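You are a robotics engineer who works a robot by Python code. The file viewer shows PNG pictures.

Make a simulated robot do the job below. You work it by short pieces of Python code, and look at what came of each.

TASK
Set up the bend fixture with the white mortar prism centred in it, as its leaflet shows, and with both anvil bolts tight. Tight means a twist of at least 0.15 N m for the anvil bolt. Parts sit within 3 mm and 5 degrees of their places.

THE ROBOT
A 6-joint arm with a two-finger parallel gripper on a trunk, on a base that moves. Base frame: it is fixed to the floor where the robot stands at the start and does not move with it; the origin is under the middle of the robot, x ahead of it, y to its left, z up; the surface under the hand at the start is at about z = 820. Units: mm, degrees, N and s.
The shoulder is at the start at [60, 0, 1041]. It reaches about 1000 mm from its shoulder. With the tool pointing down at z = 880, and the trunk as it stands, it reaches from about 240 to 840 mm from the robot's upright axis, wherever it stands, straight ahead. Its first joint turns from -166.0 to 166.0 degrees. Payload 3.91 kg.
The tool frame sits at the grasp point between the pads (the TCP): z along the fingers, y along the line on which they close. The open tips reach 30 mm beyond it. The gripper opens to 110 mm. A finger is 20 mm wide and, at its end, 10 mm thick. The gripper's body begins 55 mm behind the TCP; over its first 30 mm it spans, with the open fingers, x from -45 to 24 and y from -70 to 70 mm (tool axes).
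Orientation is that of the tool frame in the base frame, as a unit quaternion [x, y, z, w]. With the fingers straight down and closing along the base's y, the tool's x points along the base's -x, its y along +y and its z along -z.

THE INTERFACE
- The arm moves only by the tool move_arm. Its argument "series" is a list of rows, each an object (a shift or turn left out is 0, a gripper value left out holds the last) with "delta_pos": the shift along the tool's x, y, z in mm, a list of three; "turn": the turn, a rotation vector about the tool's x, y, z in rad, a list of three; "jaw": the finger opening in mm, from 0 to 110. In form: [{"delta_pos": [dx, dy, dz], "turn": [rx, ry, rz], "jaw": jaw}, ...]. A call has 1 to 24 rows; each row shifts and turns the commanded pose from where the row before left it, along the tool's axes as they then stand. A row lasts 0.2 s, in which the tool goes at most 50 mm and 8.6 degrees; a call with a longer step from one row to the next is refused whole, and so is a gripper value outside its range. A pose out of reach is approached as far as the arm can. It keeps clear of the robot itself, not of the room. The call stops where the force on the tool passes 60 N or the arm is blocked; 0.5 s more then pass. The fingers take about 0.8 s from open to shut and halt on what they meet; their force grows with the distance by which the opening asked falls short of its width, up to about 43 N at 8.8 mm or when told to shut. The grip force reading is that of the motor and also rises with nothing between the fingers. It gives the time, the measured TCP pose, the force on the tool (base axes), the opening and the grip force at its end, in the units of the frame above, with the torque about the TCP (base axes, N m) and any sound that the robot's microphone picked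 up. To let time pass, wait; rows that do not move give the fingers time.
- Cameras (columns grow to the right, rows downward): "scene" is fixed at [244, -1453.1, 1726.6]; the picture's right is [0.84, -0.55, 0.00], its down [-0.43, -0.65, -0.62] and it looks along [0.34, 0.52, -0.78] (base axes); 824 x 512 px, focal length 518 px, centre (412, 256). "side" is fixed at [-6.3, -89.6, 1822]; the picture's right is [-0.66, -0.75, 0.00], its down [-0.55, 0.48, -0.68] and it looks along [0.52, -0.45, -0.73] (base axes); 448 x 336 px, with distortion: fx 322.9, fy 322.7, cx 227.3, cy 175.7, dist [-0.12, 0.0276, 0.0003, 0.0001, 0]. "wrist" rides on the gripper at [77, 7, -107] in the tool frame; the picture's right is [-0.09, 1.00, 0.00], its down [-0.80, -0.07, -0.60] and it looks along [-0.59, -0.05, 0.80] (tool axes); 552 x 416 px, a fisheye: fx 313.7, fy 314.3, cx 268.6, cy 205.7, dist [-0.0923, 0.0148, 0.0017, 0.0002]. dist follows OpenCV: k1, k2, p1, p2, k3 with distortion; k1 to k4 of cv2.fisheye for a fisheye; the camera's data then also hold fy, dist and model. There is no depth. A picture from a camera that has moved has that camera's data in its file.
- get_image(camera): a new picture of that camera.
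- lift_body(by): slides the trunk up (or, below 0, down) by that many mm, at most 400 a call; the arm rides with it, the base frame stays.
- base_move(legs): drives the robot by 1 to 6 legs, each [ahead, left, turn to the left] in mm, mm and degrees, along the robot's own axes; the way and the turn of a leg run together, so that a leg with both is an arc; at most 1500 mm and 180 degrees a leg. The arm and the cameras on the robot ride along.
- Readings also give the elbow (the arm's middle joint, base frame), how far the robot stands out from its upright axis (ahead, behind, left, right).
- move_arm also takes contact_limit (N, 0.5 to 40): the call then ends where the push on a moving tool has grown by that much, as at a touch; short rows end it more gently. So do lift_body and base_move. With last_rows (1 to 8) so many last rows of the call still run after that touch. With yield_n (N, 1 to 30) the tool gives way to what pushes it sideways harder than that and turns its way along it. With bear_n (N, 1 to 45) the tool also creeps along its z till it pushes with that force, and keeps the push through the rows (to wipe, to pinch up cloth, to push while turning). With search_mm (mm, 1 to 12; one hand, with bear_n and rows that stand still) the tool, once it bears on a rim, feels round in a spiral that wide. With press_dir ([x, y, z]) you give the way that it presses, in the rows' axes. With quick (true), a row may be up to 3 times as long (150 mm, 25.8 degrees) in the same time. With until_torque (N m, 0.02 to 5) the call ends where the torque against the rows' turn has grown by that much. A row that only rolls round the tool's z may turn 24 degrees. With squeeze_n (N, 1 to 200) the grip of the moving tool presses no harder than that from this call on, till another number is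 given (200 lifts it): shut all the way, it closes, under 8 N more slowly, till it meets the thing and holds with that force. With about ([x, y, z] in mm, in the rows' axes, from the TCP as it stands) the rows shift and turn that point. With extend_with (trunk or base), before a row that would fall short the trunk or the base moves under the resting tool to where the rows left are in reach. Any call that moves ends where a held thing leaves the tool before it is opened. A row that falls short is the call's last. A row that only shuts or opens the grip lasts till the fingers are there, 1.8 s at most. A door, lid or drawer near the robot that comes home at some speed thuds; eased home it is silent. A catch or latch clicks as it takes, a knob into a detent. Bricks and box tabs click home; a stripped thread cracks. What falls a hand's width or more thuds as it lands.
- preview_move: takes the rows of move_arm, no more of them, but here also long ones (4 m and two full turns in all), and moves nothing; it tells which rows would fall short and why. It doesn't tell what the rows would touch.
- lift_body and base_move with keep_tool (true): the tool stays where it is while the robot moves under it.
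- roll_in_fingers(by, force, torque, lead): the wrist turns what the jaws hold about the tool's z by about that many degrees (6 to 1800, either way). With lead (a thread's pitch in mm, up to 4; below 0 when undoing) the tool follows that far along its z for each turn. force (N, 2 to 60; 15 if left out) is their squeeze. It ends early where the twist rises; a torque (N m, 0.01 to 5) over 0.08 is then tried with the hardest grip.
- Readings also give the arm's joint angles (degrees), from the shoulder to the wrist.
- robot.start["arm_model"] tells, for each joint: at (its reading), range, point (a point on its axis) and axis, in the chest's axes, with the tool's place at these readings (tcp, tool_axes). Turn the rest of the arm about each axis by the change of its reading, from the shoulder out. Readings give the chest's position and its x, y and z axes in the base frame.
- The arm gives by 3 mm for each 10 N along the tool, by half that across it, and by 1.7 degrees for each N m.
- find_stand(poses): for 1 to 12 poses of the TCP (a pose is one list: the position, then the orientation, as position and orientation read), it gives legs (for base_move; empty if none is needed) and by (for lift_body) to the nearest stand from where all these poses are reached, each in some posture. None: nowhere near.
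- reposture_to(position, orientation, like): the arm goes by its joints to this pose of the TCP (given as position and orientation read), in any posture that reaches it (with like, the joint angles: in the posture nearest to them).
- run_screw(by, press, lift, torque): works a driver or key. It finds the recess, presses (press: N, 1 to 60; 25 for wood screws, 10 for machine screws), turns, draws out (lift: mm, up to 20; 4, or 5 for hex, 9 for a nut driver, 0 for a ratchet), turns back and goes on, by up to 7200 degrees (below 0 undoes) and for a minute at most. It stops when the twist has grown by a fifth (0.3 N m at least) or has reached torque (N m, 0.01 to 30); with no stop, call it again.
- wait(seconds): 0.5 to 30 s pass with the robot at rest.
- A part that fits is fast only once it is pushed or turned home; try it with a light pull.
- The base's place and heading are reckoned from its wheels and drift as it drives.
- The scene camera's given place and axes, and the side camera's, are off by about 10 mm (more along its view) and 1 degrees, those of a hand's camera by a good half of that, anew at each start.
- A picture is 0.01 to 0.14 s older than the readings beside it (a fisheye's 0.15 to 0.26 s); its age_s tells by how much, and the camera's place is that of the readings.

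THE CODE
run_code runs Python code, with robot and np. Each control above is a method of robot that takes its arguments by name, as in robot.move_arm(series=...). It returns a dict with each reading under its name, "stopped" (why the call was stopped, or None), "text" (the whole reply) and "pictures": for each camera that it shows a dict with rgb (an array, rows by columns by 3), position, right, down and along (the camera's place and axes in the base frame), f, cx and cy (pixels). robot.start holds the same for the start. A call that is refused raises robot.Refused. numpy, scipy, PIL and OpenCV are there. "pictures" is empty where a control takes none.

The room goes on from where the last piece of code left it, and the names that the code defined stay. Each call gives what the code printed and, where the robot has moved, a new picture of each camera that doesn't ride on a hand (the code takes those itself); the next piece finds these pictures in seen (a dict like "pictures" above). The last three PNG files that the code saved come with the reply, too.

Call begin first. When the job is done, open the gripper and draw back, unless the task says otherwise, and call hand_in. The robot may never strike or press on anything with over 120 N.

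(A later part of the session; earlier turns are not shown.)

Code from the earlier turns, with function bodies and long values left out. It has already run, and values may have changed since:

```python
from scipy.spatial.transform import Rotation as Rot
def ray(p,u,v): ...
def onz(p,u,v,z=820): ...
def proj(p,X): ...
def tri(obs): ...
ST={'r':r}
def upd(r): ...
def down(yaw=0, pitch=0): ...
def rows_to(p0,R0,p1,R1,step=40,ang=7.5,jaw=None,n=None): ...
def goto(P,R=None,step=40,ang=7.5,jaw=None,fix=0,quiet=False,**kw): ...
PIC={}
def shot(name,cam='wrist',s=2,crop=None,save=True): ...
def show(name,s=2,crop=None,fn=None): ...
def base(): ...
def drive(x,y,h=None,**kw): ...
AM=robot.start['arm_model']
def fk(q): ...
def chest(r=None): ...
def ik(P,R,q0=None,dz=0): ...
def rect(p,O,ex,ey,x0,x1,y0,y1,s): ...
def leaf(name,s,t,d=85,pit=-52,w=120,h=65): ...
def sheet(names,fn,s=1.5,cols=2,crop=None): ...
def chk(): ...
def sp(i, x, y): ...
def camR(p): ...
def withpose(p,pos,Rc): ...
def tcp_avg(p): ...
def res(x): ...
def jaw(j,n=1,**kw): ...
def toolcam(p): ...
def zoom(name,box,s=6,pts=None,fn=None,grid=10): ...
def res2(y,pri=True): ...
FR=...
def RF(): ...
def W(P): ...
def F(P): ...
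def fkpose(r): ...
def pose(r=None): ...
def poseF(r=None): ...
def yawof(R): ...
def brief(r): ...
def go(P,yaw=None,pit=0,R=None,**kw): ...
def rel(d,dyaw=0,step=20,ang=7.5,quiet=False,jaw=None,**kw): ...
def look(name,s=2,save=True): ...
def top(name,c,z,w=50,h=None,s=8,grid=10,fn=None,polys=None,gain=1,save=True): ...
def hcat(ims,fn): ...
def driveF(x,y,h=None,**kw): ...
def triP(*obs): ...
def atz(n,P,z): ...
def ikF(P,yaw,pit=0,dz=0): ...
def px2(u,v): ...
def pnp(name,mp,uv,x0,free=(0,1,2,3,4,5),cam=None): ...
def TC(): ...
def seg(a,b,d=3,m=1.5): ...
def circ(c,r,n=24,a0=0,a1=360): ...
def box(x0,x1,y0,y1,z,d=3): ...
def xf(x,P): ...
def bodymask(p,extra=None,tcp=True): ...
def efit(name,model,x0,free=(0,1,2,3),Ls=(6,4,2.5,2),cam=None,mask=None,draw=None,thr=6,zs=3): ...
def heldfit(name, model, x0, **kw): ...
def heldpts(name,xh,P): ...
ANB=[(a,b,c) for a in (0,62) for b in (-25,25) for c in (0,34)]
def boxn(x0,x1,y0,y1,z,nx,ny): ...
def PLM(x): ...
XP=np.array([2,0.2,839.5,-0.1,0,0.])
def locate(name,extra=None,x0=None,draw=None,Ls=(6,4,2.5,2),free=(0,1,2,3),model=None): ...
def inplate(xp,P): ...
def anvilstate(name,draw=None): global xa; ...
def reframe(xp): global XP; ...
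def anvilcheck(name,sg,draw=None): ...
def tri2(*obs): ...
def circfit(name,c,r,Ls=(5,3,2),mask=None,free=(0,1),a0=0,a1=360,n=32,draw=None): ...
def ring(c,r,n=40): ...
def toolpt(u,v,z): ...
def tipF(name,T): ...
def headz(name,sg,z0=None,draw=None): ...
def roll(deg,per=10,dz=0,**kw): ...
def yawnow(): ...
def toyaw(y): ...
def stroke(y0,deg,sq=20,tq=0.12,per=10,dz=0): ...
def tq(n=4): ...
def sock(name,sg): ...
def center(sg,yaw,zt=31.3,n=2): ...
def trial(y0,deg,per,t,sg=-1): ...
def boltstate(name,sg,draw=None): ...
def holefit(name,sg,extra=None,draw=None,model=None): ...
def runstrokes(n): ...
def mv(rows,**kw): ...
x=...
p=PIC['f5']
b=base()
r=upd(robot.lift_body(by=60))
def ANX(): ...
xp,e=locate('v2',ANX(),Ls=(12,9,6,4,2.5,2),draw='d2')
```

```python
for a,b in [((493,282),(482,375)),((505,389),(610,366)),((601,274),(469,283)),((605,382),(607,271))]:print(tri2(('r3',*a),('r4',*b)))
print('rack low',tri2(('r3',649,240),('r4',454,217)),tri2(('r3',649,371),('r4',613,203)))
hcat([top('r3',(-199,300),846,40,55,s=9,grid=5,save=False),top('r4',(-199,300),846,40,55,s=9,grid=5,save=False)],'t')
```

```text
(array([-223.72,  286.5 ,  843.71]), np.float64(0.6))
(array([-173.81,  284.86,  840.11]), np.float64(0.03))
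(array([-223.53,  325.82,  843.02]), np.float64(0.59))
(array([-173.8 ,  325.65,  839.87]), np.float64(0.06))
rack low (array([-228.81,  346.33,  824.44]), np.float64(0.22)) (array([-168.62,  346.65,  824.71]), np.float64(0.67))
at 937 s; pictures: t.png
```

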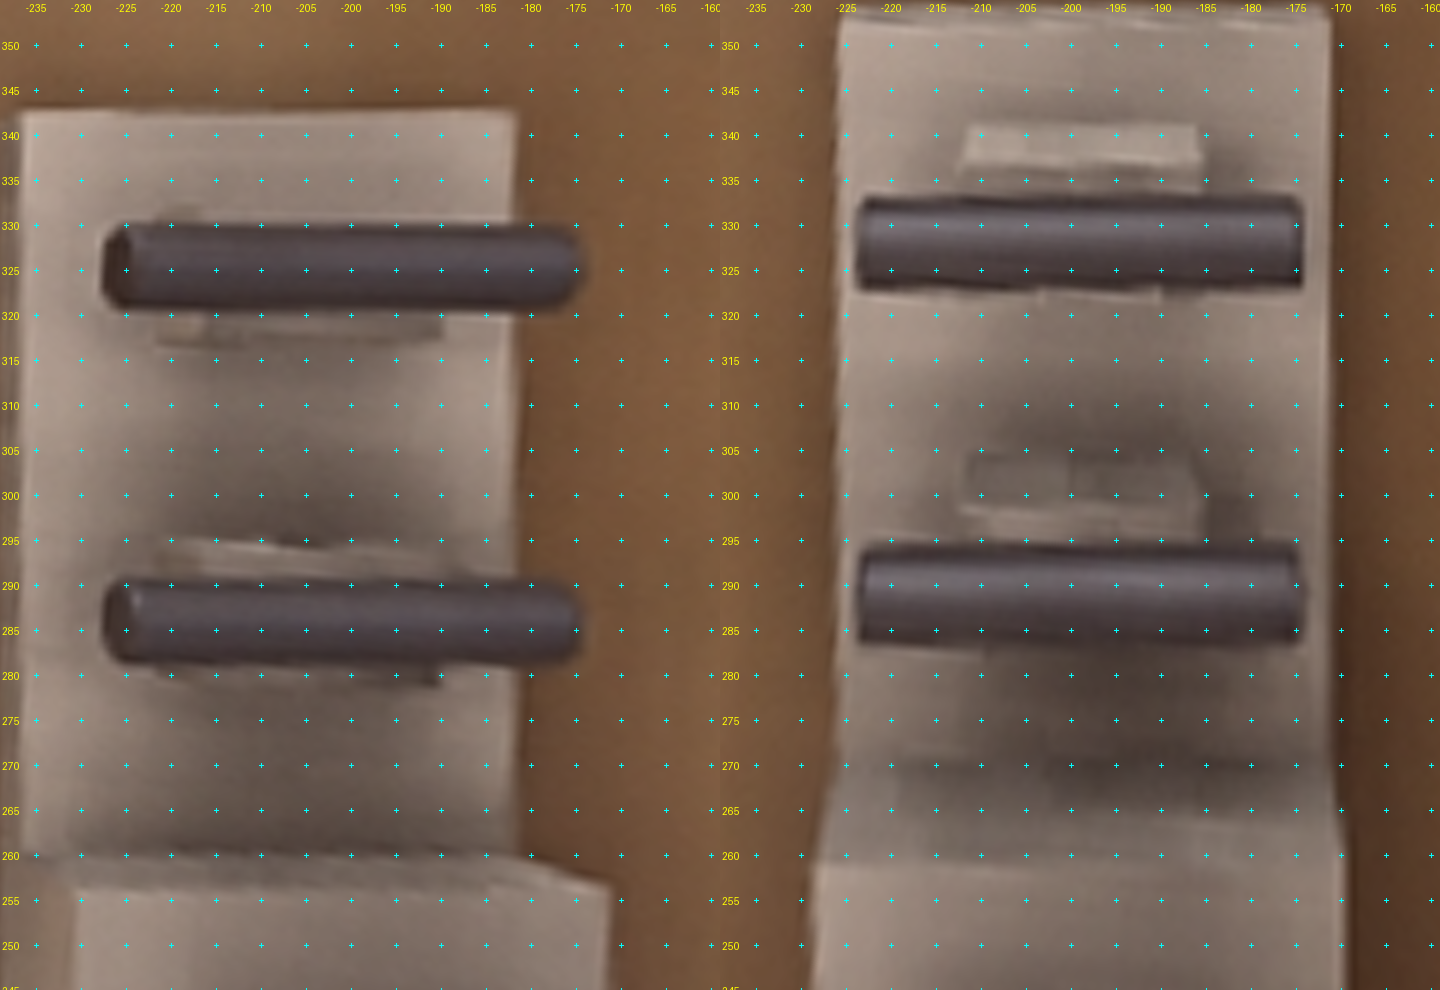

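```python
RT=np.array([-7,0,28.3]);Rr=down(-90,20)
def tcpfor(P,R,T):return np.array(P,float)-R.apply(T)
print(ikF(tcpfor([-198.8,325.7,841],Rr,RT),-90,20),ikF(tcpfor([0,50,875],Rr,RT),-90,20))
def rollerfit(name,c,mask=None,draw=None,free=(0,1,3),Ls=(5,3,2),ends=True):
    o=PIC[name]['position'];v=np.array(c,float)-o;v[0]=0;v/=np.linalg.norm(v);n=np.cross([1,0,0],v)
    M=[seg(np.array([-23,0,0])+s*5*n,np.array([23,0,0])+s*5*n,2) for s in (1,-1)]
    if ends:M+=[seg(np.array([s*25,0,0])-2*v-4*n,np.array([s*25,0,0])-2*v+4*n,1.2,0.5) for s in (1,-1)]
    return efit(name,np.vstack(M),np.r_[c,0,0,0],free=free,Ls=Ls,mask=mask,draw=draw,zs=6)
go(tcpfor([-198.8,325.7,868],Rr,RT),R=Rr,jaw=66);look('g')
x,e=rollerfit('g',[-198.8,325.7,841],bodymask(PIC['g']),'d1');print(x,e,tipF('g',RT))
```

```text
(array([-28.21,  59.45,   0.  ,  73.98,  27.85,  39.92,  98.54]), np.float64(2.2768846463479315e-12)) (array([ 0.66, 72.11,  0.  , 37.51, 21.21, 71.53, 83.18]), np.float64(2.9707112068329815e-13))
F: [-202.4  322.5  896.4] yaw -89.9 z [-0.004, 0.338, -0.941] force [0.4 0.5 0.1] T [ 0.    0.01 -0.02] gap 66.2 gf 0.1 J [-28.5, 56.3, 0.0, 75.1, 26.4, 41.9, 100.5]   ['stops so far: 1, the hardest at 85 N']
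[-200.42  326.35  841.      0.12    0.      0.  ] (57, 0.17, 0.89) [-202.15  325.68  867.18]
at 939 s; pictures: scene, side, g.png, d1.png
```

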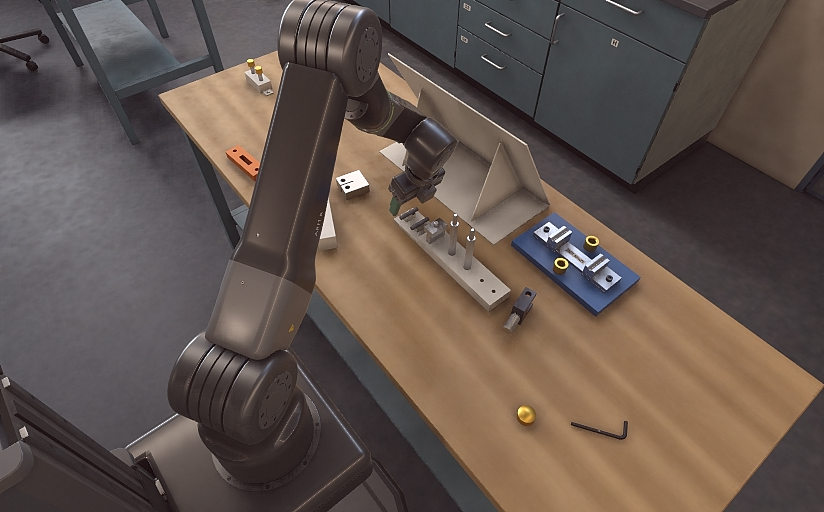

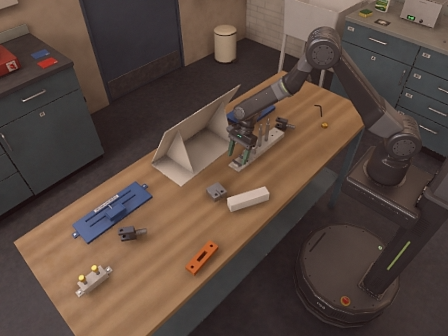

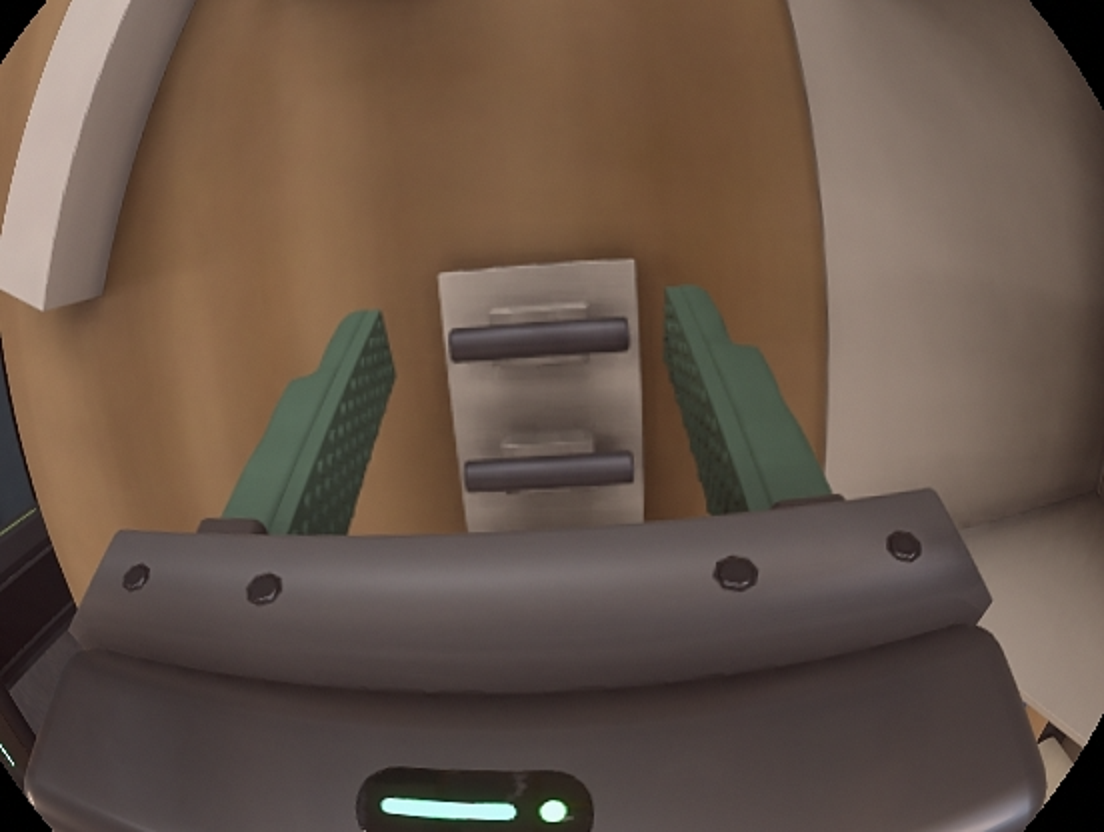

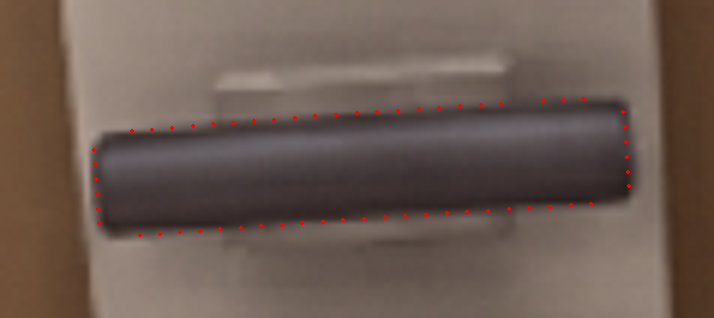

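```python
rel(x[:3]-tipF('g',RT),contact_limit=5);look('g',save=False)
x,e=rollerfit('g',x[:3],bodymask(PIC['g']),'d1');print(x,e,tipF('g',RT))
print('zfree',rollerfit('g',x[:3],bodymask(PIC['g']),free=(0,1,2,3)))
d=x[:3]-tipF('g',RT)
if np.linalg.norm(d)>1:rel(d);look('g',save=False);x,e=rollerfit('g',x[:3],bodymask(PIC['g']));print(x[:3]-tipF('g',RT))
r=jaw(0,squeeze_n=20);brief(r)
rel([0,0,40],step=5);look('g2');brief(ST['r'])
```

```text
F: [-199.5  324.   870.6] yaw -89.9 z [-0.005, 0.338, -0.941] force [ 0.7  0.4 -0.7] T [ 0.01  0.02 -0.02] gap 66.2 gf 0.0 J [-28.5, 59.3, 0.0, 74.1, 27.4, 40.2, 99.1]   ['stops so far: 1, the hardest at 85 N']
[-199.55  325.72  841.      0.13    0.      0.  ] (58, 0.15, 0.93) [-199.63  326.57  842.2 ]
zfree (array([-199.58,  326.07,  842.69,    0.1 ,    0.  ,    0.  ]), (58, 0.15, 0.97))
F: [-198.9  322.1  870. ] yaw -89.9 z [-0.004, 0.338, -0.941] force [0.4 0.1 0.1] T [-0.02 -0.03  0.01] gap 66.2 gf 0.1 J [-28.3, 59.3, 0.0, 74.1, 27.5, 40.1, 98.9]   ['stops so far: 1, the hardest at 85 N']
[-0.32  0.54  0.07]
F: [-199.   322.4  869.6] yaw -90.0 z [-0.005, 0.335, -0.942] force [ 0.8 -0.5  0.6] T [-0.   -0.03  0.  ] gap 48.8 gf 17.3 J [-28.4, 59.4, 0.0, 74.0, 27.3, 40.2, 99.1]   ['mean force: [0.35, -0.28, 0.02]', 'stops so far: 1, the hardest at 85 N']
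F: [-198.2  323.9  909.2] yaw -89.9 z [-0.006, 0.337, -0.942] force [-0.1  0.1  0.6] T [ 0.03 -0.    0.05] gap 48.8 gf 16.9 J [-28.5, 55.3, 0.0, 74.3, 25.5, 43.6, 101.7]   ['stops so far: 1, the hardest at 85 N']
F: [-198.3  323.9  908.5] yaw -89.9 z [-0.006, 0.336, -0.942] force [ 0.3 -0.5 -0.4] T [ 0.03  0.01 -0.02] gap 48.8 gf 16.4 J [-28.5, 55.4, 0.0, 74.3, 25.5, 43.6, 101.7]   ['mean force: [0.05, 0.09, -0.06]', 'stops so far: 1, the hardest at 85 N']
at 946 s; pictures: scene, side, d1.png, g2.png
```

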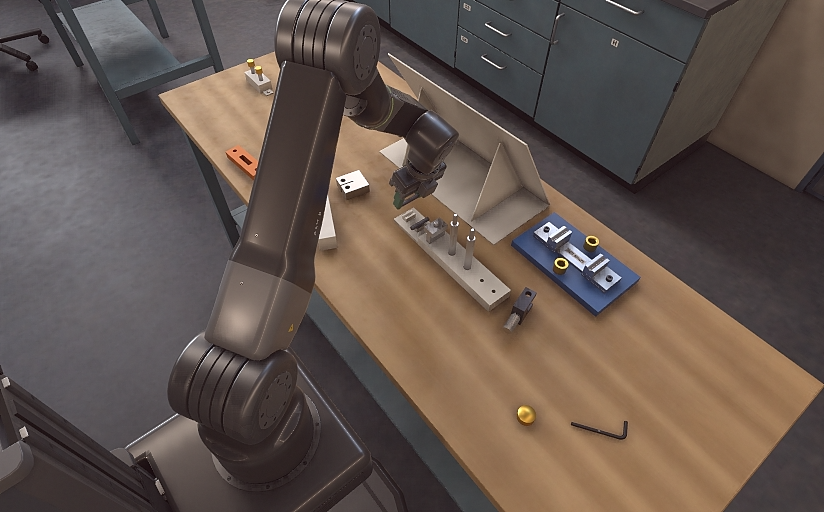

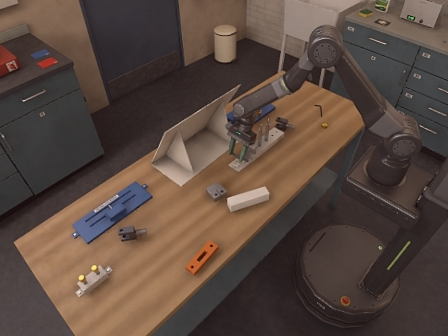

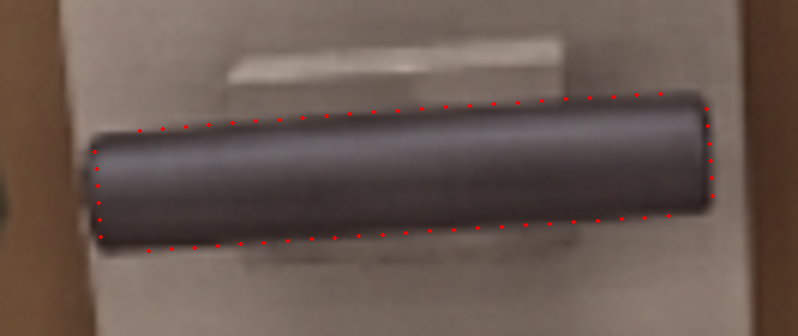

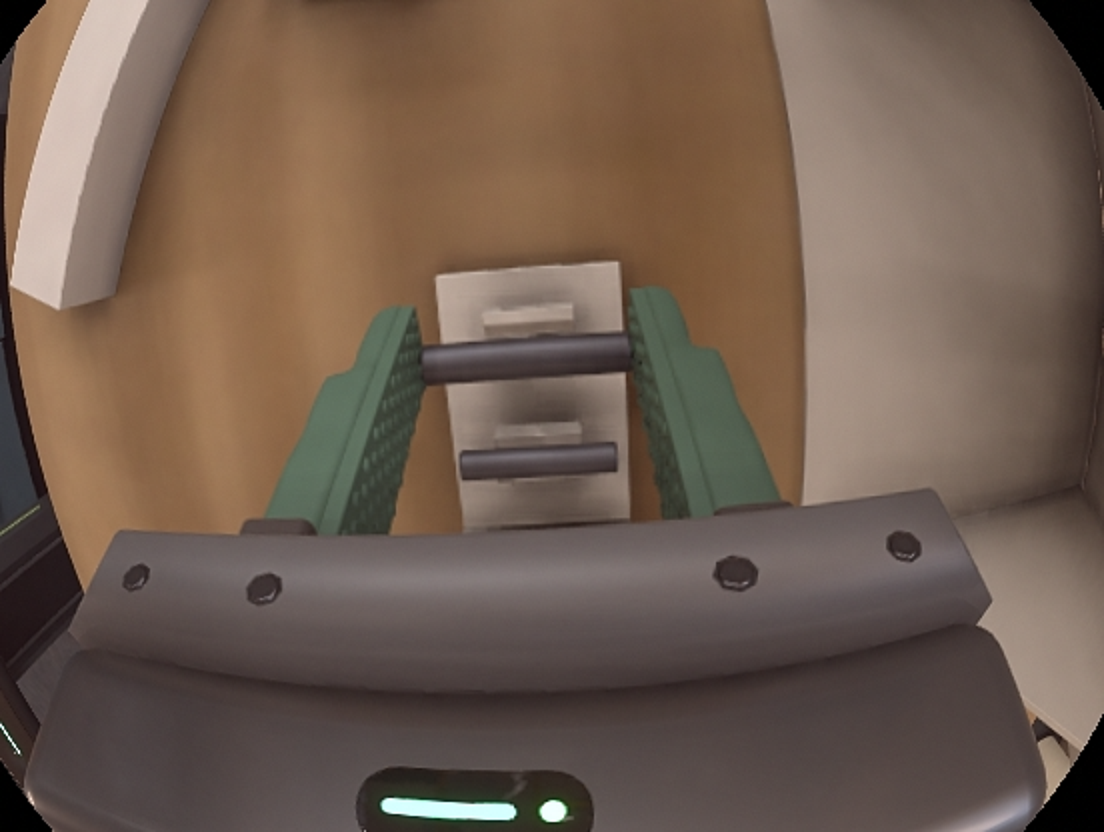

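```python
def links(q):
    R=Rot.identity();t=np.zeros(3);out={}
    for i in range(7):
        ax=np.array(AM['axis'][i],float)
        if not ax.any():continue
        pt=np.array(AM['point'][i]);out[i]=(R.apply(pt)+t,R.apply(ax/np.linalg.norm(ax)))
        Ri=Rot.from_rotvec(ax/np.linalg.norm(ax)*np.radians(q[i]-AM['at'][i]));t=t+R.apply(pt-Ri.apply(pt));R=R*Ri
    return out
def armpts(P,R):
    q,res_=ik(W(P),RF()*R);L=links(q);c,C=chest();tr=lambda X:F(C.apply(X)+c);rv=lambda v:RF().inv().apply(C.apply(v))
    Wc=np.array(P)-R.apply([0,0,205]);a=rv(L[5][1]);f=rv(L[4][1]);u=np.cross(f,a);pts=[]
    for th in np.radians(np.arange(0,360,20)):
        for s in (-42,0,42,70,105):pts.append(Wc+s*a+50*(np.cos(th)*f+np.sin(th)*u))
    for l in range(0,260,20):
        for s in (20,60,105):
            for k in(-48,0,48):pts.append(Wc-l*f+s*a+k*u)
    for x in (-45,24):
        for y in range(-70,71,20):
            for z in (-55,-85,-115):pts.append(P+R.apply([x,y,z]))
    for x in (55,80,105):
        for y in (-15,30):
            for z in (-85,-135):pts.append(P+R.apply([x,y,z]))
    return np.array(pts),q,res_
def clear(P,R):
    pts,q,res_=armpts(np.array(P,float),R)
    u=np.array([-0.5,0,0.866]);d=pts-[95,146,822];t=np.clip(d@u,0,300);y=np.clip(d[:,1],0,428)
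    D=np.linalg.norm(d-t[:,None]*u-y[:,None]*np.array([0,1,0]),axis=1)
    return round(D.min()),q.round(),round(res_,1)
for P,R in [([-270,320,1060],Rr),([-270,0,1060],Rr),([-100,0,1000],Rr),([0,20,950],Rr),([0,47,903],Rr),([0,50,905],down(-90)),([0,0,920],down(90)),([50,0,960],down(0)),([0,0,1000],down(0))]:print(P,clear(P,R))
```

```text
[-270, 320, 1060] (146, array([-32.,  35.,   0.,  84.,  21.,  52., 111.]), np.float64(0.0))
[-270, 0, 1060] (207, array([ 7., 31.,  0., 90., 23., 63., 73.]), np.float64(0.0))
[-100, 0, 1000] (85, array([ 5., 53.,  0., 61., 21., 69., 78.]), np.float64(0.0))
[0, 20, 950] (62, array([ 3., 69.,  0., 37., 21., 76., 83.]), np.float64(0.0))
[0, 47, 903] (30, array([ 1., 72.,  0., 38., 21., 71., 83.]), np.float64(0.0))
[0, 50, 905] (1, array([-6., 71.,  0., 41.,  0., 68., 96.]), np.float64(0.0))
[0, 0, 920] (45, array([ -2.,  70.,   0.,  41.,   0.,  69., -88.]), np.float64(0.0))
[50, 0, 960] (66, array([-1., 76.,  0., 21.,  0., 83.,  2.]), np.float64(0.0))
[0, 0, 1000] (77, array([-2., 65.,  0., 39.,  0., 77.,  2.]), np.float64(0.0))
at 946 s; pictures: none, as the robot has not moved
```

```python
go([-270,320,1050],R=Rr);go([-270,0,1050],R=Rr);go([-100,0,1000],R=Rr);go([0,20,950],R=Rr)
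go(tcpfor([0,50,893],Rr,RT),R=Rr,contact_limit=6)
def rollstate(name,sg,draw=None):
    look(name,save=False);t=tipF(name,RT)
    x,e=rollerfit(name,t,ends=False,free=(1,3),Ls=(3,2))
    ex=[[x[:3]+[a,b,c] for a in(-26,26) for b in (-5,5) for c in (-4,4)]]
    xp,e2=locate(name,ANX()+ex,draw=draw)
    c=inplate(xp,x[:3]);print('roller in plate',c,'ang',x[3]-xp[3],e,'plate',xp,e2);return c
c=rollstate('g3',1,'d2');show('g3')
```

```text
F: [-270.7  317.1 1046.1] yaw -90.2 z [0.004, 0.344, -0.939] force [ 0.3  1.2 -0.3] T [-0.04 -0.01 -0.02] gap 48.8 gf 16.8 J [-32.2, 35.5, 0.0, 85.1, 21.9, 50.0, 110.4]   ['stops so far: 1, the hardest at 85 N']
F: [-270.4    3.3 1052. ] yaw -90.1 z [0.004, 0.344, -0.939] force [-0.3  0.3 -0.2] T [ 0.    0.02 -0.01] gap 48.8 gf 16.5 J [6.1, 30.9, 0.0, 91.3, 23.0, 61.4, 73.1]   ['stops so far: 1, the hardest at 85 N']
F: [-100.     1.5 1001.3] yaw -89.9 z [-0.002, 0.339, -0.941] force [ 0.1 -0.2 -1.4] T [ 0.    0.   -0.01] gap 48.8 gf 17.1 J [4.7, 52.8, 0.0, 60.7, 21.2, 69.3, 78.0]   ['stops so far: 1, the hardest at 85 N']
F: [  1.8  15.6 950.2] yaw -89.9 z [-0.001, 0.346, -0.938] force [-0.2  0.4 -1.1] T [0.01 0.01 0.03] gap 48.8 gf 16.9 J [3.1, 68.8, 0.0, 36.4, 20.8, 76.5, 82.4]   ['stops so far: 1, the hardest at 85 N']
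F: [ -1.2  46.7 922.7] yaw -89.9 z [-0.003, 0.346, -0.938] force [ 0.6 -0.3 -0.4] T [-0.01 -0.01  0.01] gap 48.8 gf 16.6 J [0.6, 70.1, 0.0, 38.3, 21.2, 72.7, 83.6]   ['stops so far: 1, the hardest at 85 N']
roller in plate [-0.91 49.58 54.25] ang -0.09893962468227102 (46, 0.13, 1.0) plate [ -0.33   0.97 839.39   0.03   0.     0.  ] (93, 0.11, 1.0)
at 955 s; pictures: scene, side, d2.png, g3.png
```

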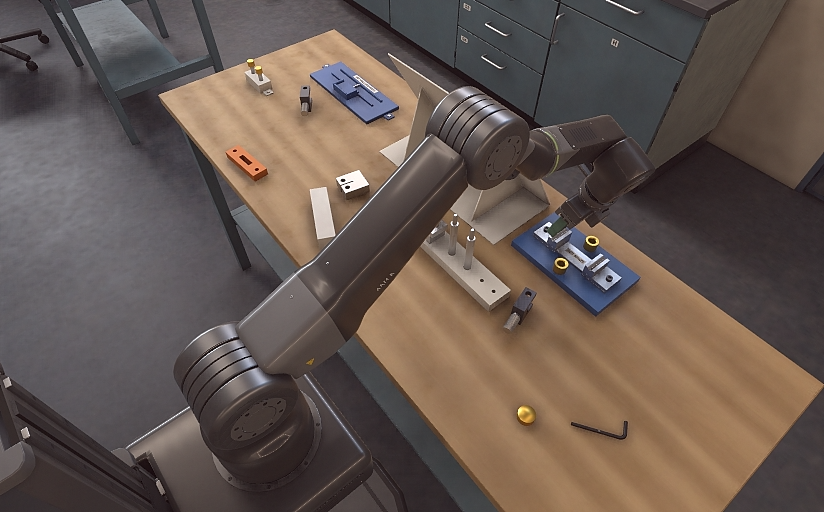

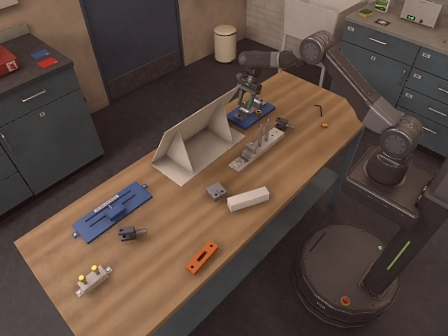

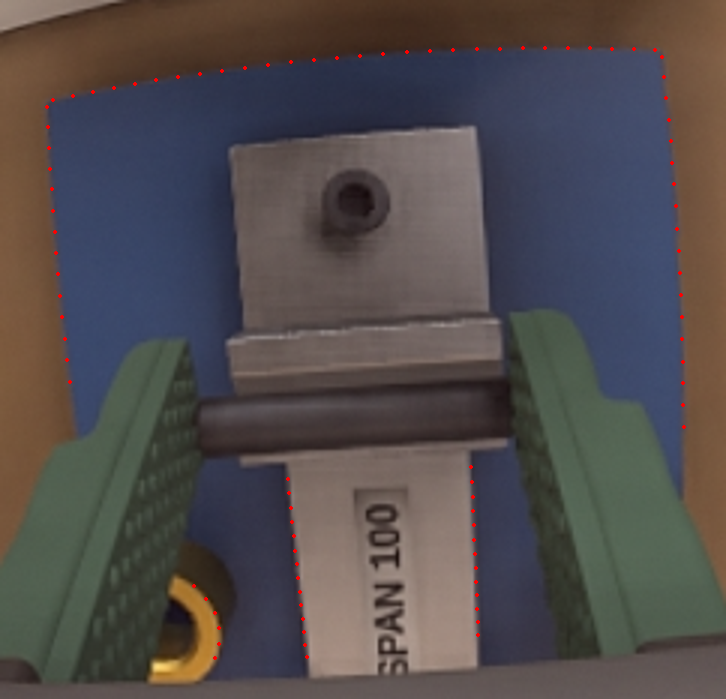

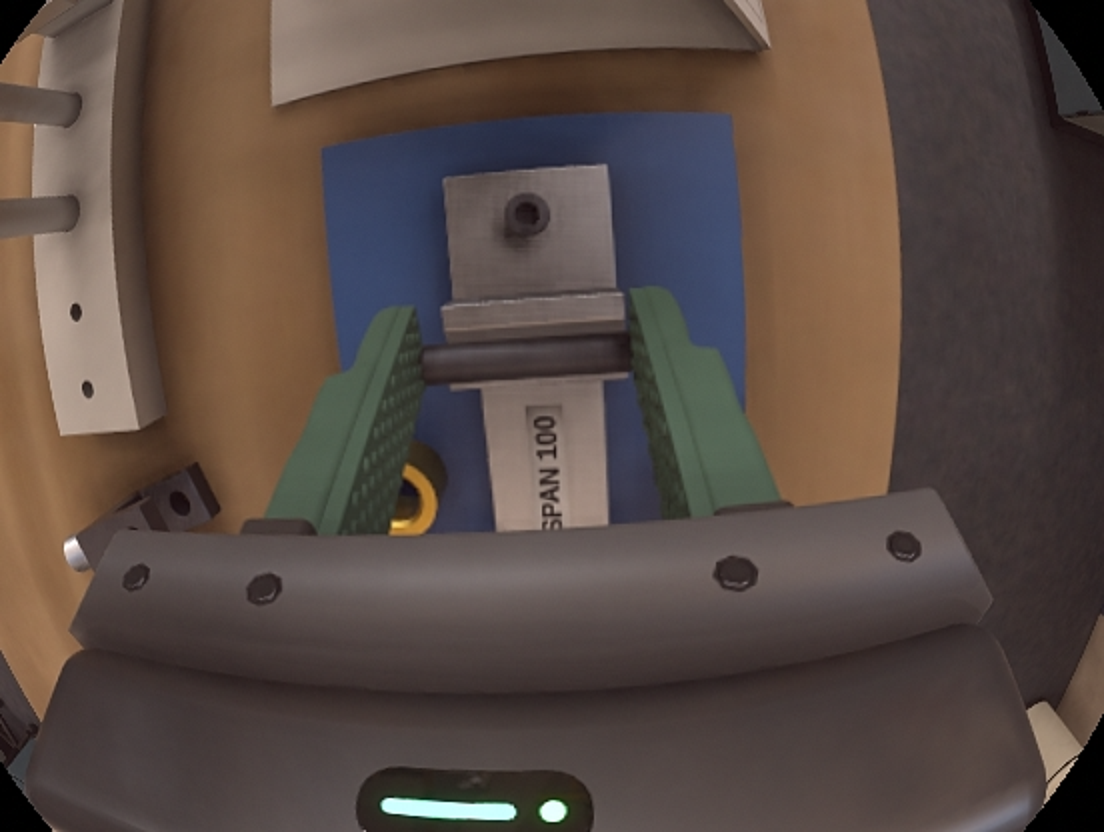

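```python
rel([-c[0],50-c[1],41-c[2]]);c=rollstate('g3',1)
r=rel([-c[0],50-c[1],33-c[2]],step=1.5,contact_limit=4);c=rollstate('g3',1,'d2');brief(ST['r'])
```

```text
F: [  0.6  46.6 909.5] yaw -89.8 z [-0.001, 0.346, -0.938] force [-0.2 -0.7 -0.3] T [-0.01  0.    0.02] gap 48.8 gf 16.6 J [0.6, 71.2, 0.0, 38.2, 21.3, 71.7, 83.1]   ['stops so far: 1, the hardest at 85 N']
roller in plate [-0.12 49.34 40.88] ang 0.05002874387670805 (25, 0.12, 0.92) plate [  0.59   1.37 839.51  -0.     0.     0.  ] (85, 0.1, 1.0)
F: [  0.4  47.5 903.5] yaw -89.9 z [-0.003, 0.346, -0.938] force [ 0.9  1.3 -0.8] T [ 0.03 -0.01 -0.01] gap 48.8 gf 17.0 J [0.6, 71.8, 0.0, 37.9, 21.4, 71.5, 83.1] STOP: stopped in row 6: the force on the tool changed by as much as was asked; the commanded pose now lies on the row's line, as far along as the tool got ['stops so far: 1, the hardest at 85 N', "stopped in row 6: the force on the tool changed by as much as was asked; the commanded pose now lies on the row's line, as far along as the tool got"]
roller in plate [ 0.81 50.49 35.32] ang -0.012971847757599075 (46, 0.21, 1.0) plate [ -0.38   1.07 839.96   0.03   0.     0.  ] (83, 0.08, 1.0)
F: [  0.4  47.5 904.2] yaw -89.9 z [-0.002, 0.346, -0.938] force [0.3 1.4 1.3] T [0.08 0.   0.  ] gap 48.8 gf 16.9 J [0.6, 71.7, 0.0, 37.9, 21.4, 71.5, 83.1]   ['mean force: [1.01, 1.21, 0.38]', 'stops so far: 1, the hardest at 85 N']
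at 958 s; pictures: scene, side, d2.png
```

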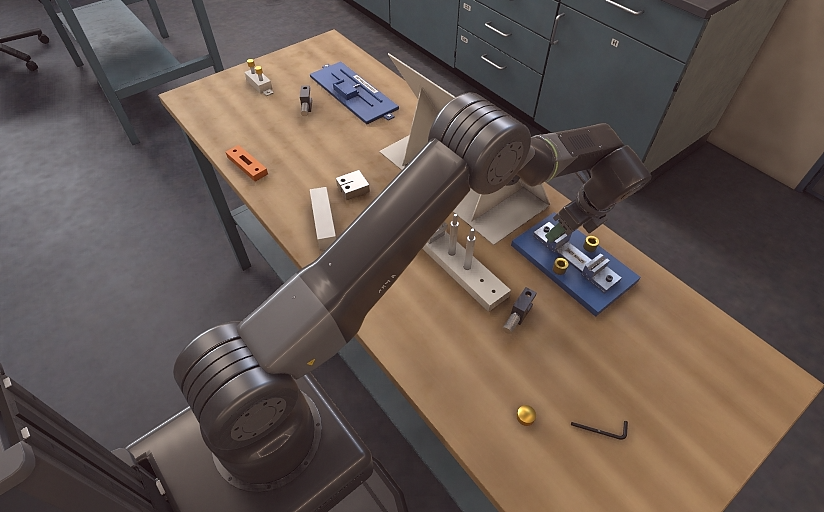

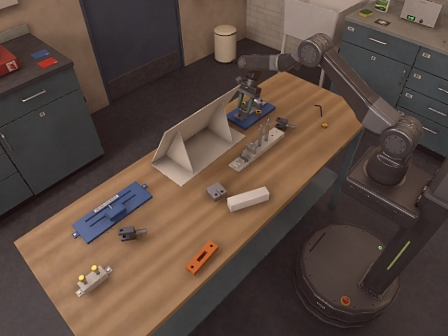

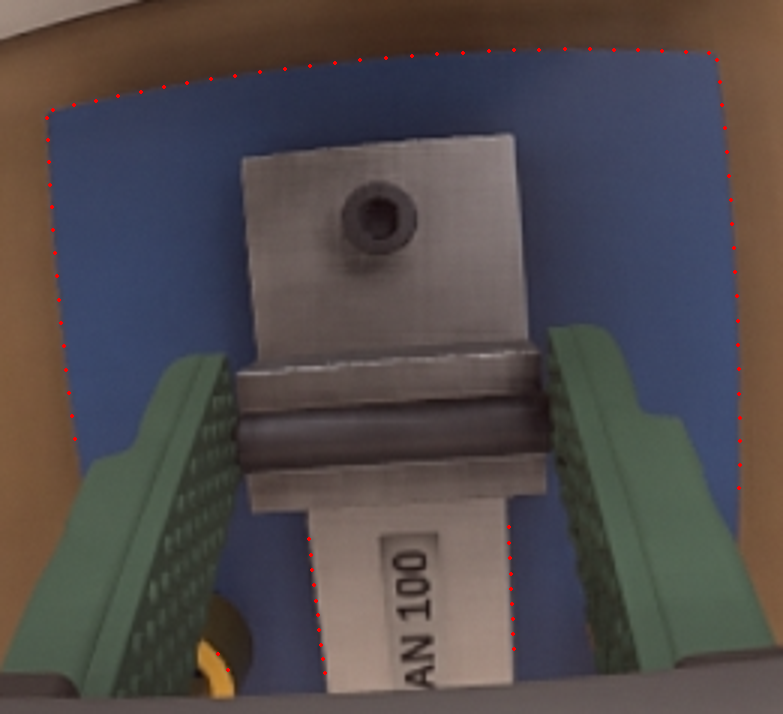

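```python
def brief(r):
    p,R=poseF(r);z=R.apply([0,0,1])
    ex=[l for l in r['text'].split('\n') if l.split(':')[0] not in ('time','position','orientation','contact_force','wrist_torque','finger_gap','grasp_force','joint angles','elbow','trunk travel left (down, up)','robot x, y, heading','stands out','chest position','chest axes',"joints allow a turn about the tool's z of") and l!='stops so far: 1, the hardest at 85 N' and l!=r['stopped']]
    print('F:',p.round(1),'yaw %.1f'%yawof(R),'z',np.round(z,3).tolist(),'force',RF().inv().apply(r['contact_force']).round(1),'T',RF().inv().apply(r['wrist_torque']).round(2),'gap',r['finger_gap'],'gf',r['grasp_force'],'J',r['joint angles'],'STOP:' if r['stopped'] else '',(r['stopped'] or '')[:70],ex or '')
jaw(64);rel([0,-8,30],step=8);look('g4',save=False)
x,e=rollerfit('g4',[0,51,875],bodymask(PIC['g4']),'d1',Ls=(3,2));xp,e2=locate('g4',ANX());print(inplate(xp,x[:3]),x[3]-xp[3],e)
go([-30,0,980],R=Rr);go([-270,0,1050],-90);go([-270,320,1050],-90)
RT=np.array([0,0,28.]);go([-199,300,930],-90,jaw=66);go([-199,286,895],-90,contact_limit=5);look('g')
x,e=rollerfit('g',[-199.3,286,841.5],bodymask(PIC['g']),'d2');print(x,e,tipF('g',RT))
```

```text
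F: [ -0.8  40.5 934.9] yaw -89.9 z [0.003, 0.341, -0.94] force [0.4 0.1 0.3] T [-0.   -0.01  0.02] gap 64.1 gf 0.0 J [1.1, 69.0, 0.0, 38.6, 20.8, 73.3, 83.4]   
[ 0.62 50.16 35.61] 0.07886733172070215 (58, 0.16, 0.98)
F: [-29.1   0.4 979.9] yaw -90.3 z [-0.004, 0.34, -0.94] force [ 0.3 -0.2  0.5] T [0.04 0.01 0.02] gap 64.1 gf 0.0 J [4.4, 62.7, 0.0, 44.1, 20.5, 75.5, 81.2]   
F: [-269.3    0.3 1049.6] yaw -89.9 z [-0.001, -0.001, -1.0] force [-0.6  1.1  0.6] T [0.02 0.05 0.03] gap 64.1 gf 0.0 J [-3.3, 29.8, 0.0, 95.8, -0.1, 54.4, 94.1]   
F: [-270.7  318.1 1050.9] yaw -90.0 z [0.002, -0.002, -1.0] force [-0.7 -0.2  0.6] T [-0.   -0.01  0.01] gap 64.1 gf 0.1 J [-39.3, 38.1, 0.0, 81.2, -0.2, 60.6, 130.2]   
F: [-198.   299.7  932.3] yaw -89.9 z [0.005, 0.003, -1.0] force [-0.6 -0.4 -0.2] T [-0.04  0.01 -0.03] gap 66.2 gf 0.0 J [-33.1, 53.8, 0.0, 74.6, 0.0, 51.2, 123.8]   
F: [-198.5  285.2  894.5] yaw -89.9 z [-0.001, -0.004, -1.0] force [ 0.5  0.5 -0.8] T [-0.02  0.03  0.01] gap 66.2 gf 0.1 J [-32.0, 57.0, 0.0, 76.0, -0.2, 47.1, 122.9]   
[-198.8   285.83  841.5     0.11    0.      0.  ] (58, 0.23, 0.9) [-198.96  285.01  866.81]
at 970 s; pictures: scene, side, d1.png, g.png, d2.png
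```

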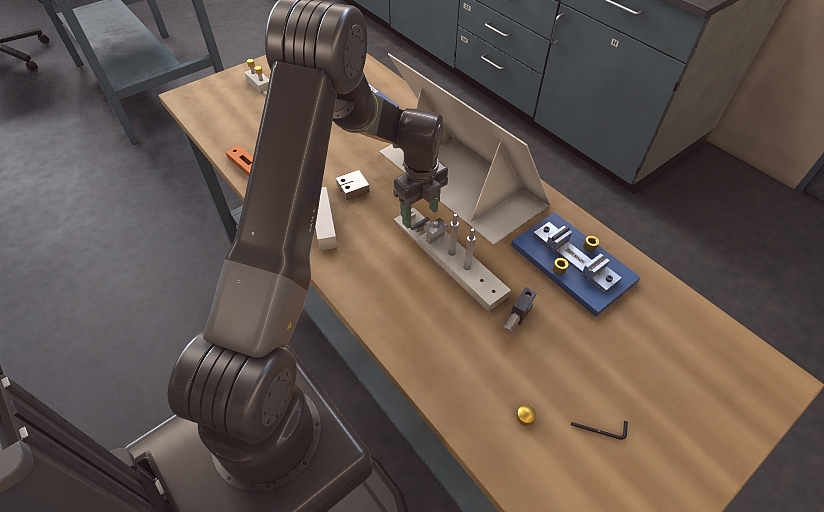

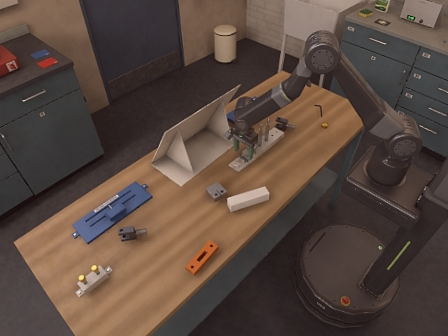

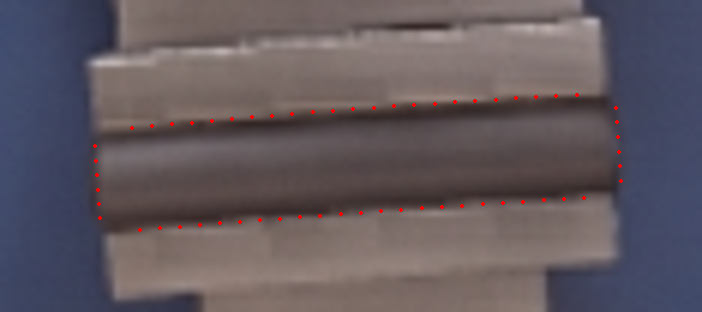

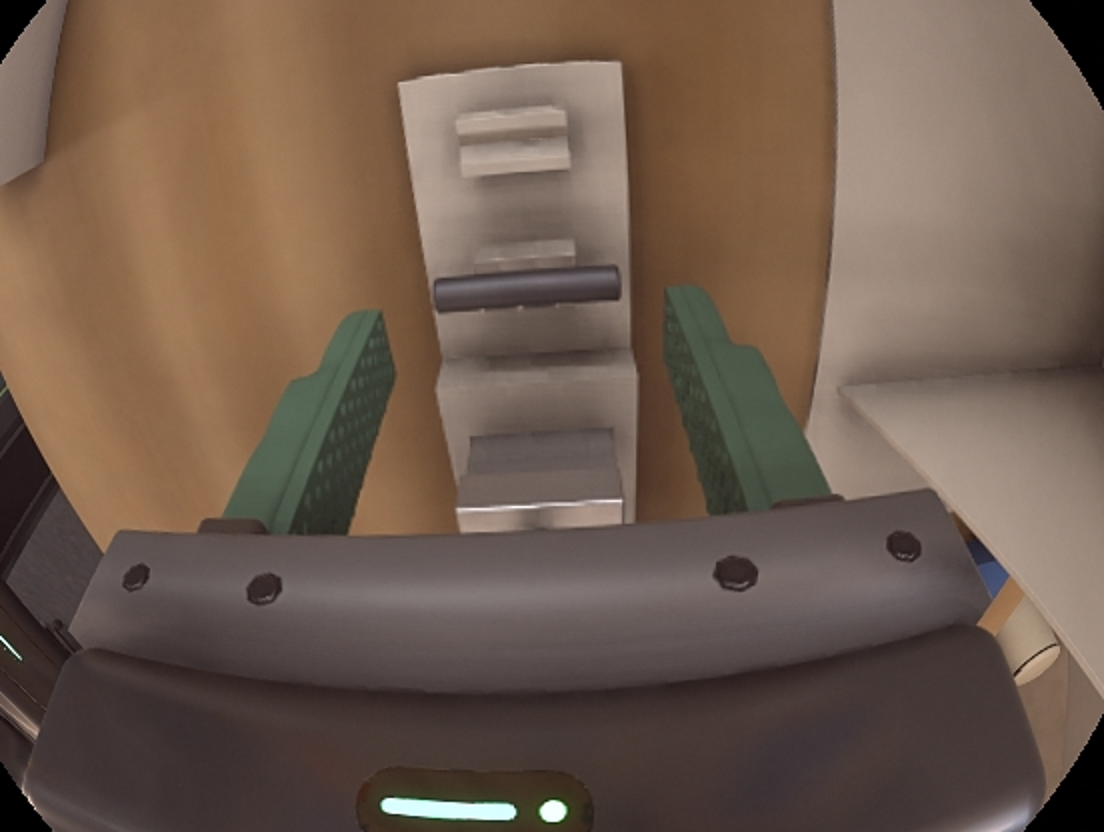

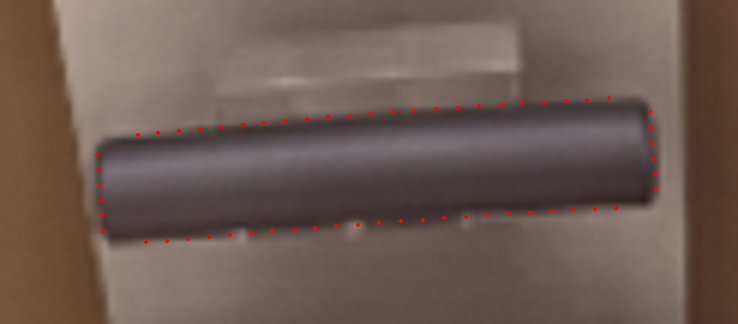

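```python
RT=np.array([0,0,28.5])
rel(x[:3]-tipF('g',RT),contact_limit=5);look('g',save=False)
x,e=rollerfit('g',x[:3],bodymask(PIC['g']));d=x[:3]-tipF('g',RT);print(d,e)
if np.linalg.norm(d)>1.2:rel(d);look('g',save=False);x,e=rollerfit('g',x[:3],bodymask(PIC['g']));print(x[:3]-tipF('g',RT))
r=jaw(0,squeeze_n=20);brief(r)
rel([0,10,50],step=6);look('g2',save=False);brief(ST['r'])
go([-270,300,1050],-90);go([-270,-40,1050],-90);go([-20,-50,970],-90)
go([0,-50,921],-90,contact_limit=6);c=rollstate('g3',-1,'d2');show('g3')
```

```text
F: [-200.8  287.5  870. ] yaw -89.9 z [-0.002, -0.005, -1.0] force [ 0.2  0.5 -0.1] T [ 0.01 -0.   -0.01] gap 66.2 gf 0.1 J [-32.3, 59.6, 0.0, 75.9, -0.2, 44.7, 123.2]   
[ 1.87 -1.78  0.11] (58, 0.18, 0.95)
F: [-198.   286.3  869.2] yaw -89.9 z [-0.002, -0.005, -1.0] force [ 0.  -0.8  0.3] T [ 0.    0.   -0.01] gap 66.2 gf 0.0 J [-32.1, 59.8, 0.0, 75.6, -0.2, 44.8, 123.0]   
[-0.79 -0.56  0.97]
F: [-197.8  286.3  869.5] yaw -89.9 z [-0.004, -0.006, -1.0] force [-0.5 -0.  -0.3] T [-0.02  0.   -0.01] gap 48.8 gf 21.0 J [-32.0, 59.8, 0.0, 75.4, -0.1, 45.1, 122.8]   ['mean force: [-0.06, -0.27, 0.08]']
F: [-197.1  298.8  917.7] yaw -89.9 z [-0.004, -0.006, -1.0] force [-0.4 -0.2 -1.4] T [0.01 0.02 0.04] gap 48.8 gf 20.5 J [-33.0, 55.4, 0.0, 74.3, -0.1, 50.6, 123.8]   
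F: [-197.   298.9  917.6] yaw -89.9 z [-0.004, -0.005, -1.0] force [-0.2 -0.1  0. ] T [-0.02 -0.02  0.  ] gap 48.8 gf 21.7 J [-33.0, 55.4, 0.0, 74.3, -0.1, 50.5, 123.8]   ['mean force: [0.14, -0.02, -0.08]']
F: [-272.8  298.  1053.4] yaw -90.1 z [-0.002, -0.0, -1.0] force [-0.2  0.9 -0.6] T [-0.03  0.02 -0.01] gap 48.8 gf 21.0 J [-37.5, 36.8, 0.0, 83.1, 0.2, 60.2, 128.3]   
F: [-268.5  -39.7 1044.7] yaw -90.4 z [0.001, 0.006, -1.0] force [0.  0.3 0. ] T [-0.01  0.01  0.03] gap 48.8 gf 21.0 J [2.2, 30.9, 0.0, 94.8, 0.4, 54.2, 88.8]   
F: [-19.4 -49.6 971. ] yaw -89.9 z [0.001, 0.002, -1.0] force [ 0.3 -0.5  0.4] T [ 0.01 -0.   -0.02] gap 48.8 gf 20.7 J [2.4, 63.8, 0.0, 45.3, 0.0, 70.7, 88.3]   
F: [ -3.  -50.7 918. ] yaw -89.9 z [0.001, 0.002, -1.0] force [ 0.6  0.1 -0.4] T [ 0.01 -0.   -0.02] gap 48.8 gf 20.8 J [2.5, 70.0, 0.0, 41.2, 0.0, 68.6, 88.3]   
roller in plate [ -3.5  -52.39  48.62] ang 0.08771217730244747 (46, 0.14, 0.96) plate [ -0.2    1.18 840.43  -0.06   0.     0.  ] (134, 0.16, 0.97)
at 986 s; pictures: scene, side, d2.png, g3.png
```

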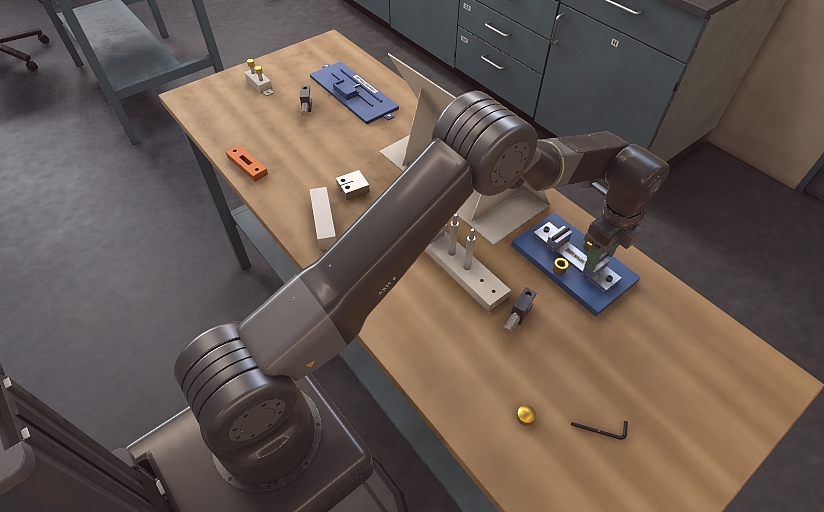

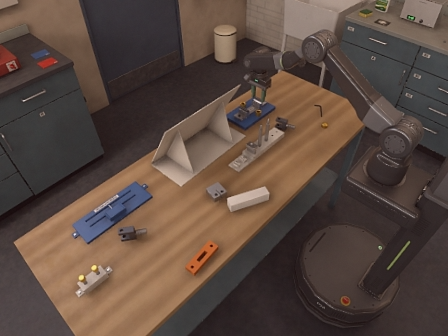

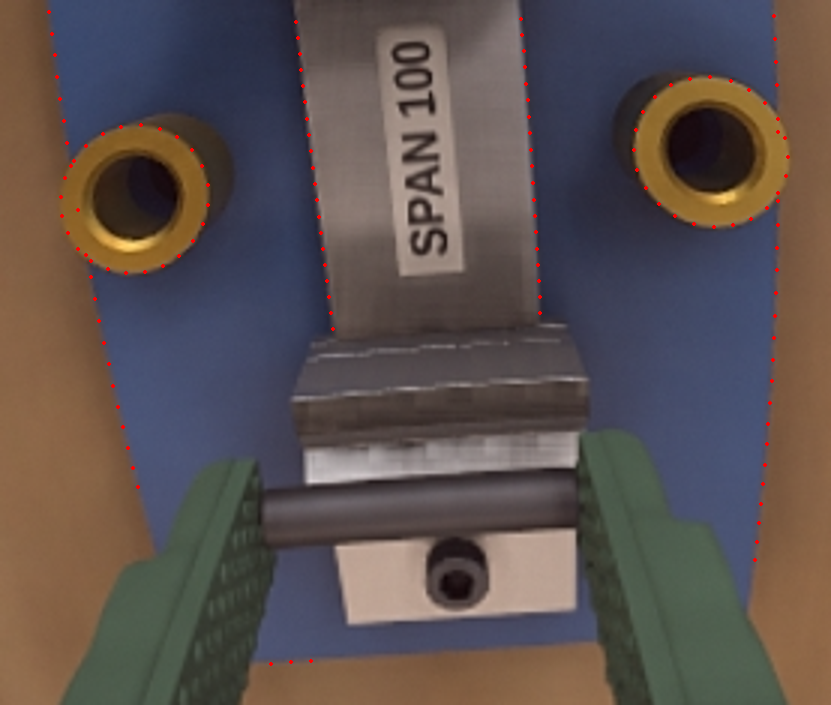

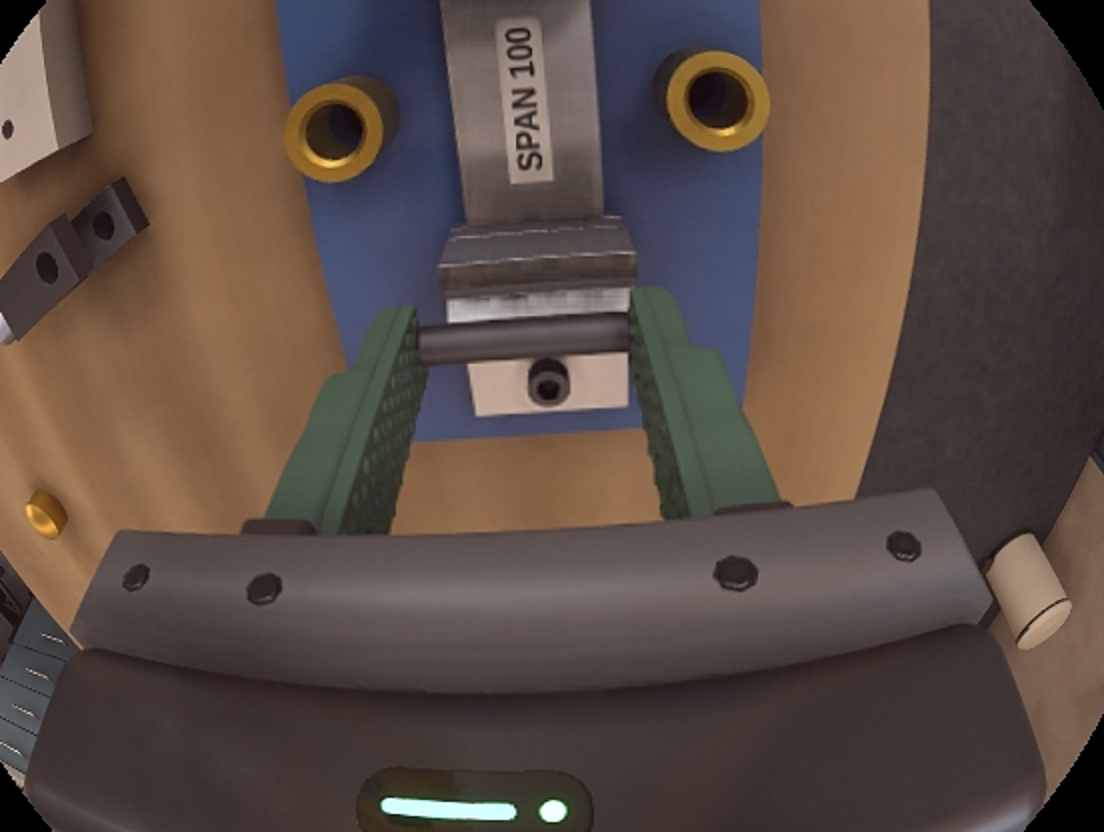

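```python
rel([-c[0],-50-c[1],40.5-c[2]]);c=rollstate('g3',-1)
r=rel([-c[0],-50-c[1],33-c[2]],step=1.5,contact_limit=4);c=rollstate('g3',-1);brief(ST['r'])
if abs(c[0])<1.2 and abs(c[1]+50)<1.5 and c[2]<38:
    jaw(64);rel([0,0,30],step=8);look('g4',save=False)
    x,e=rollerfit('g4',[0,-49,875],bodymask(PIC['g4']),'d1',Ls=(3,2));xp,e2=locate('g4',ANX());print(inplate(xp,x[:3]),x[3]-xp[3],e)
    go([-30,-30,990],-60);go([-270,0,1060],0);go([-380,400,1000],0,jaw=100);look('m1')
```

```text
F: [  1.5 -47.1 911.9] yaw -89.9 z [0.003, 0.001, -1.0] force [-0.3  0.6  0.1] T [ 0.01  0.02 -0.04] gap 48.8 gf 21.3 J [2.2, 71.0, 0.0, 40.0, 0.0, 68.7, 88.5]   
roller in plate [  0.63 -49.56  42.24] ang 0.07744482708256248 (46, 0.26, 0.78) plate [  0.33   1.23 839.93   0.02   0.     0.  ] (135, 0.17, 0.97)
F: [  2.3 -47.3 906.6] yaw -89.9 z [0.001, 0.002, -1.0] force [0.1 0.5 0.9] T [-0.02  0.03  0.02] gap 48.8 gf 20.5 J [2.2, 71.6, 0.0, 39.8, 0.0, 68.4, 88.5] STOP: stopped in row 7: the force on the tool changed by as much as was aske 
roller in plate [  1.53 -50.13  36.73] ang 0.05839525475728942 (38, 0.24, 0.76) plate [  0.18   0.76 840.05  -0.03   0.     0.  ] (132, 0.18, 0.98)
F: [  2.  -48.2 905.9] yaw -89.9 z [0.0, 0.002, -1.0] force [-0.6  0.5 -1.1] T [0.03 0.02 0.  ] gap 48.8 gf 20.8 J [2.3, 71.7, 0.0, 39.7, 0.0, 68.5, 88.5]   ['mean force: [-0.28, 0.24, -0.01]']
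at 990 s; pictures: scene, side
```

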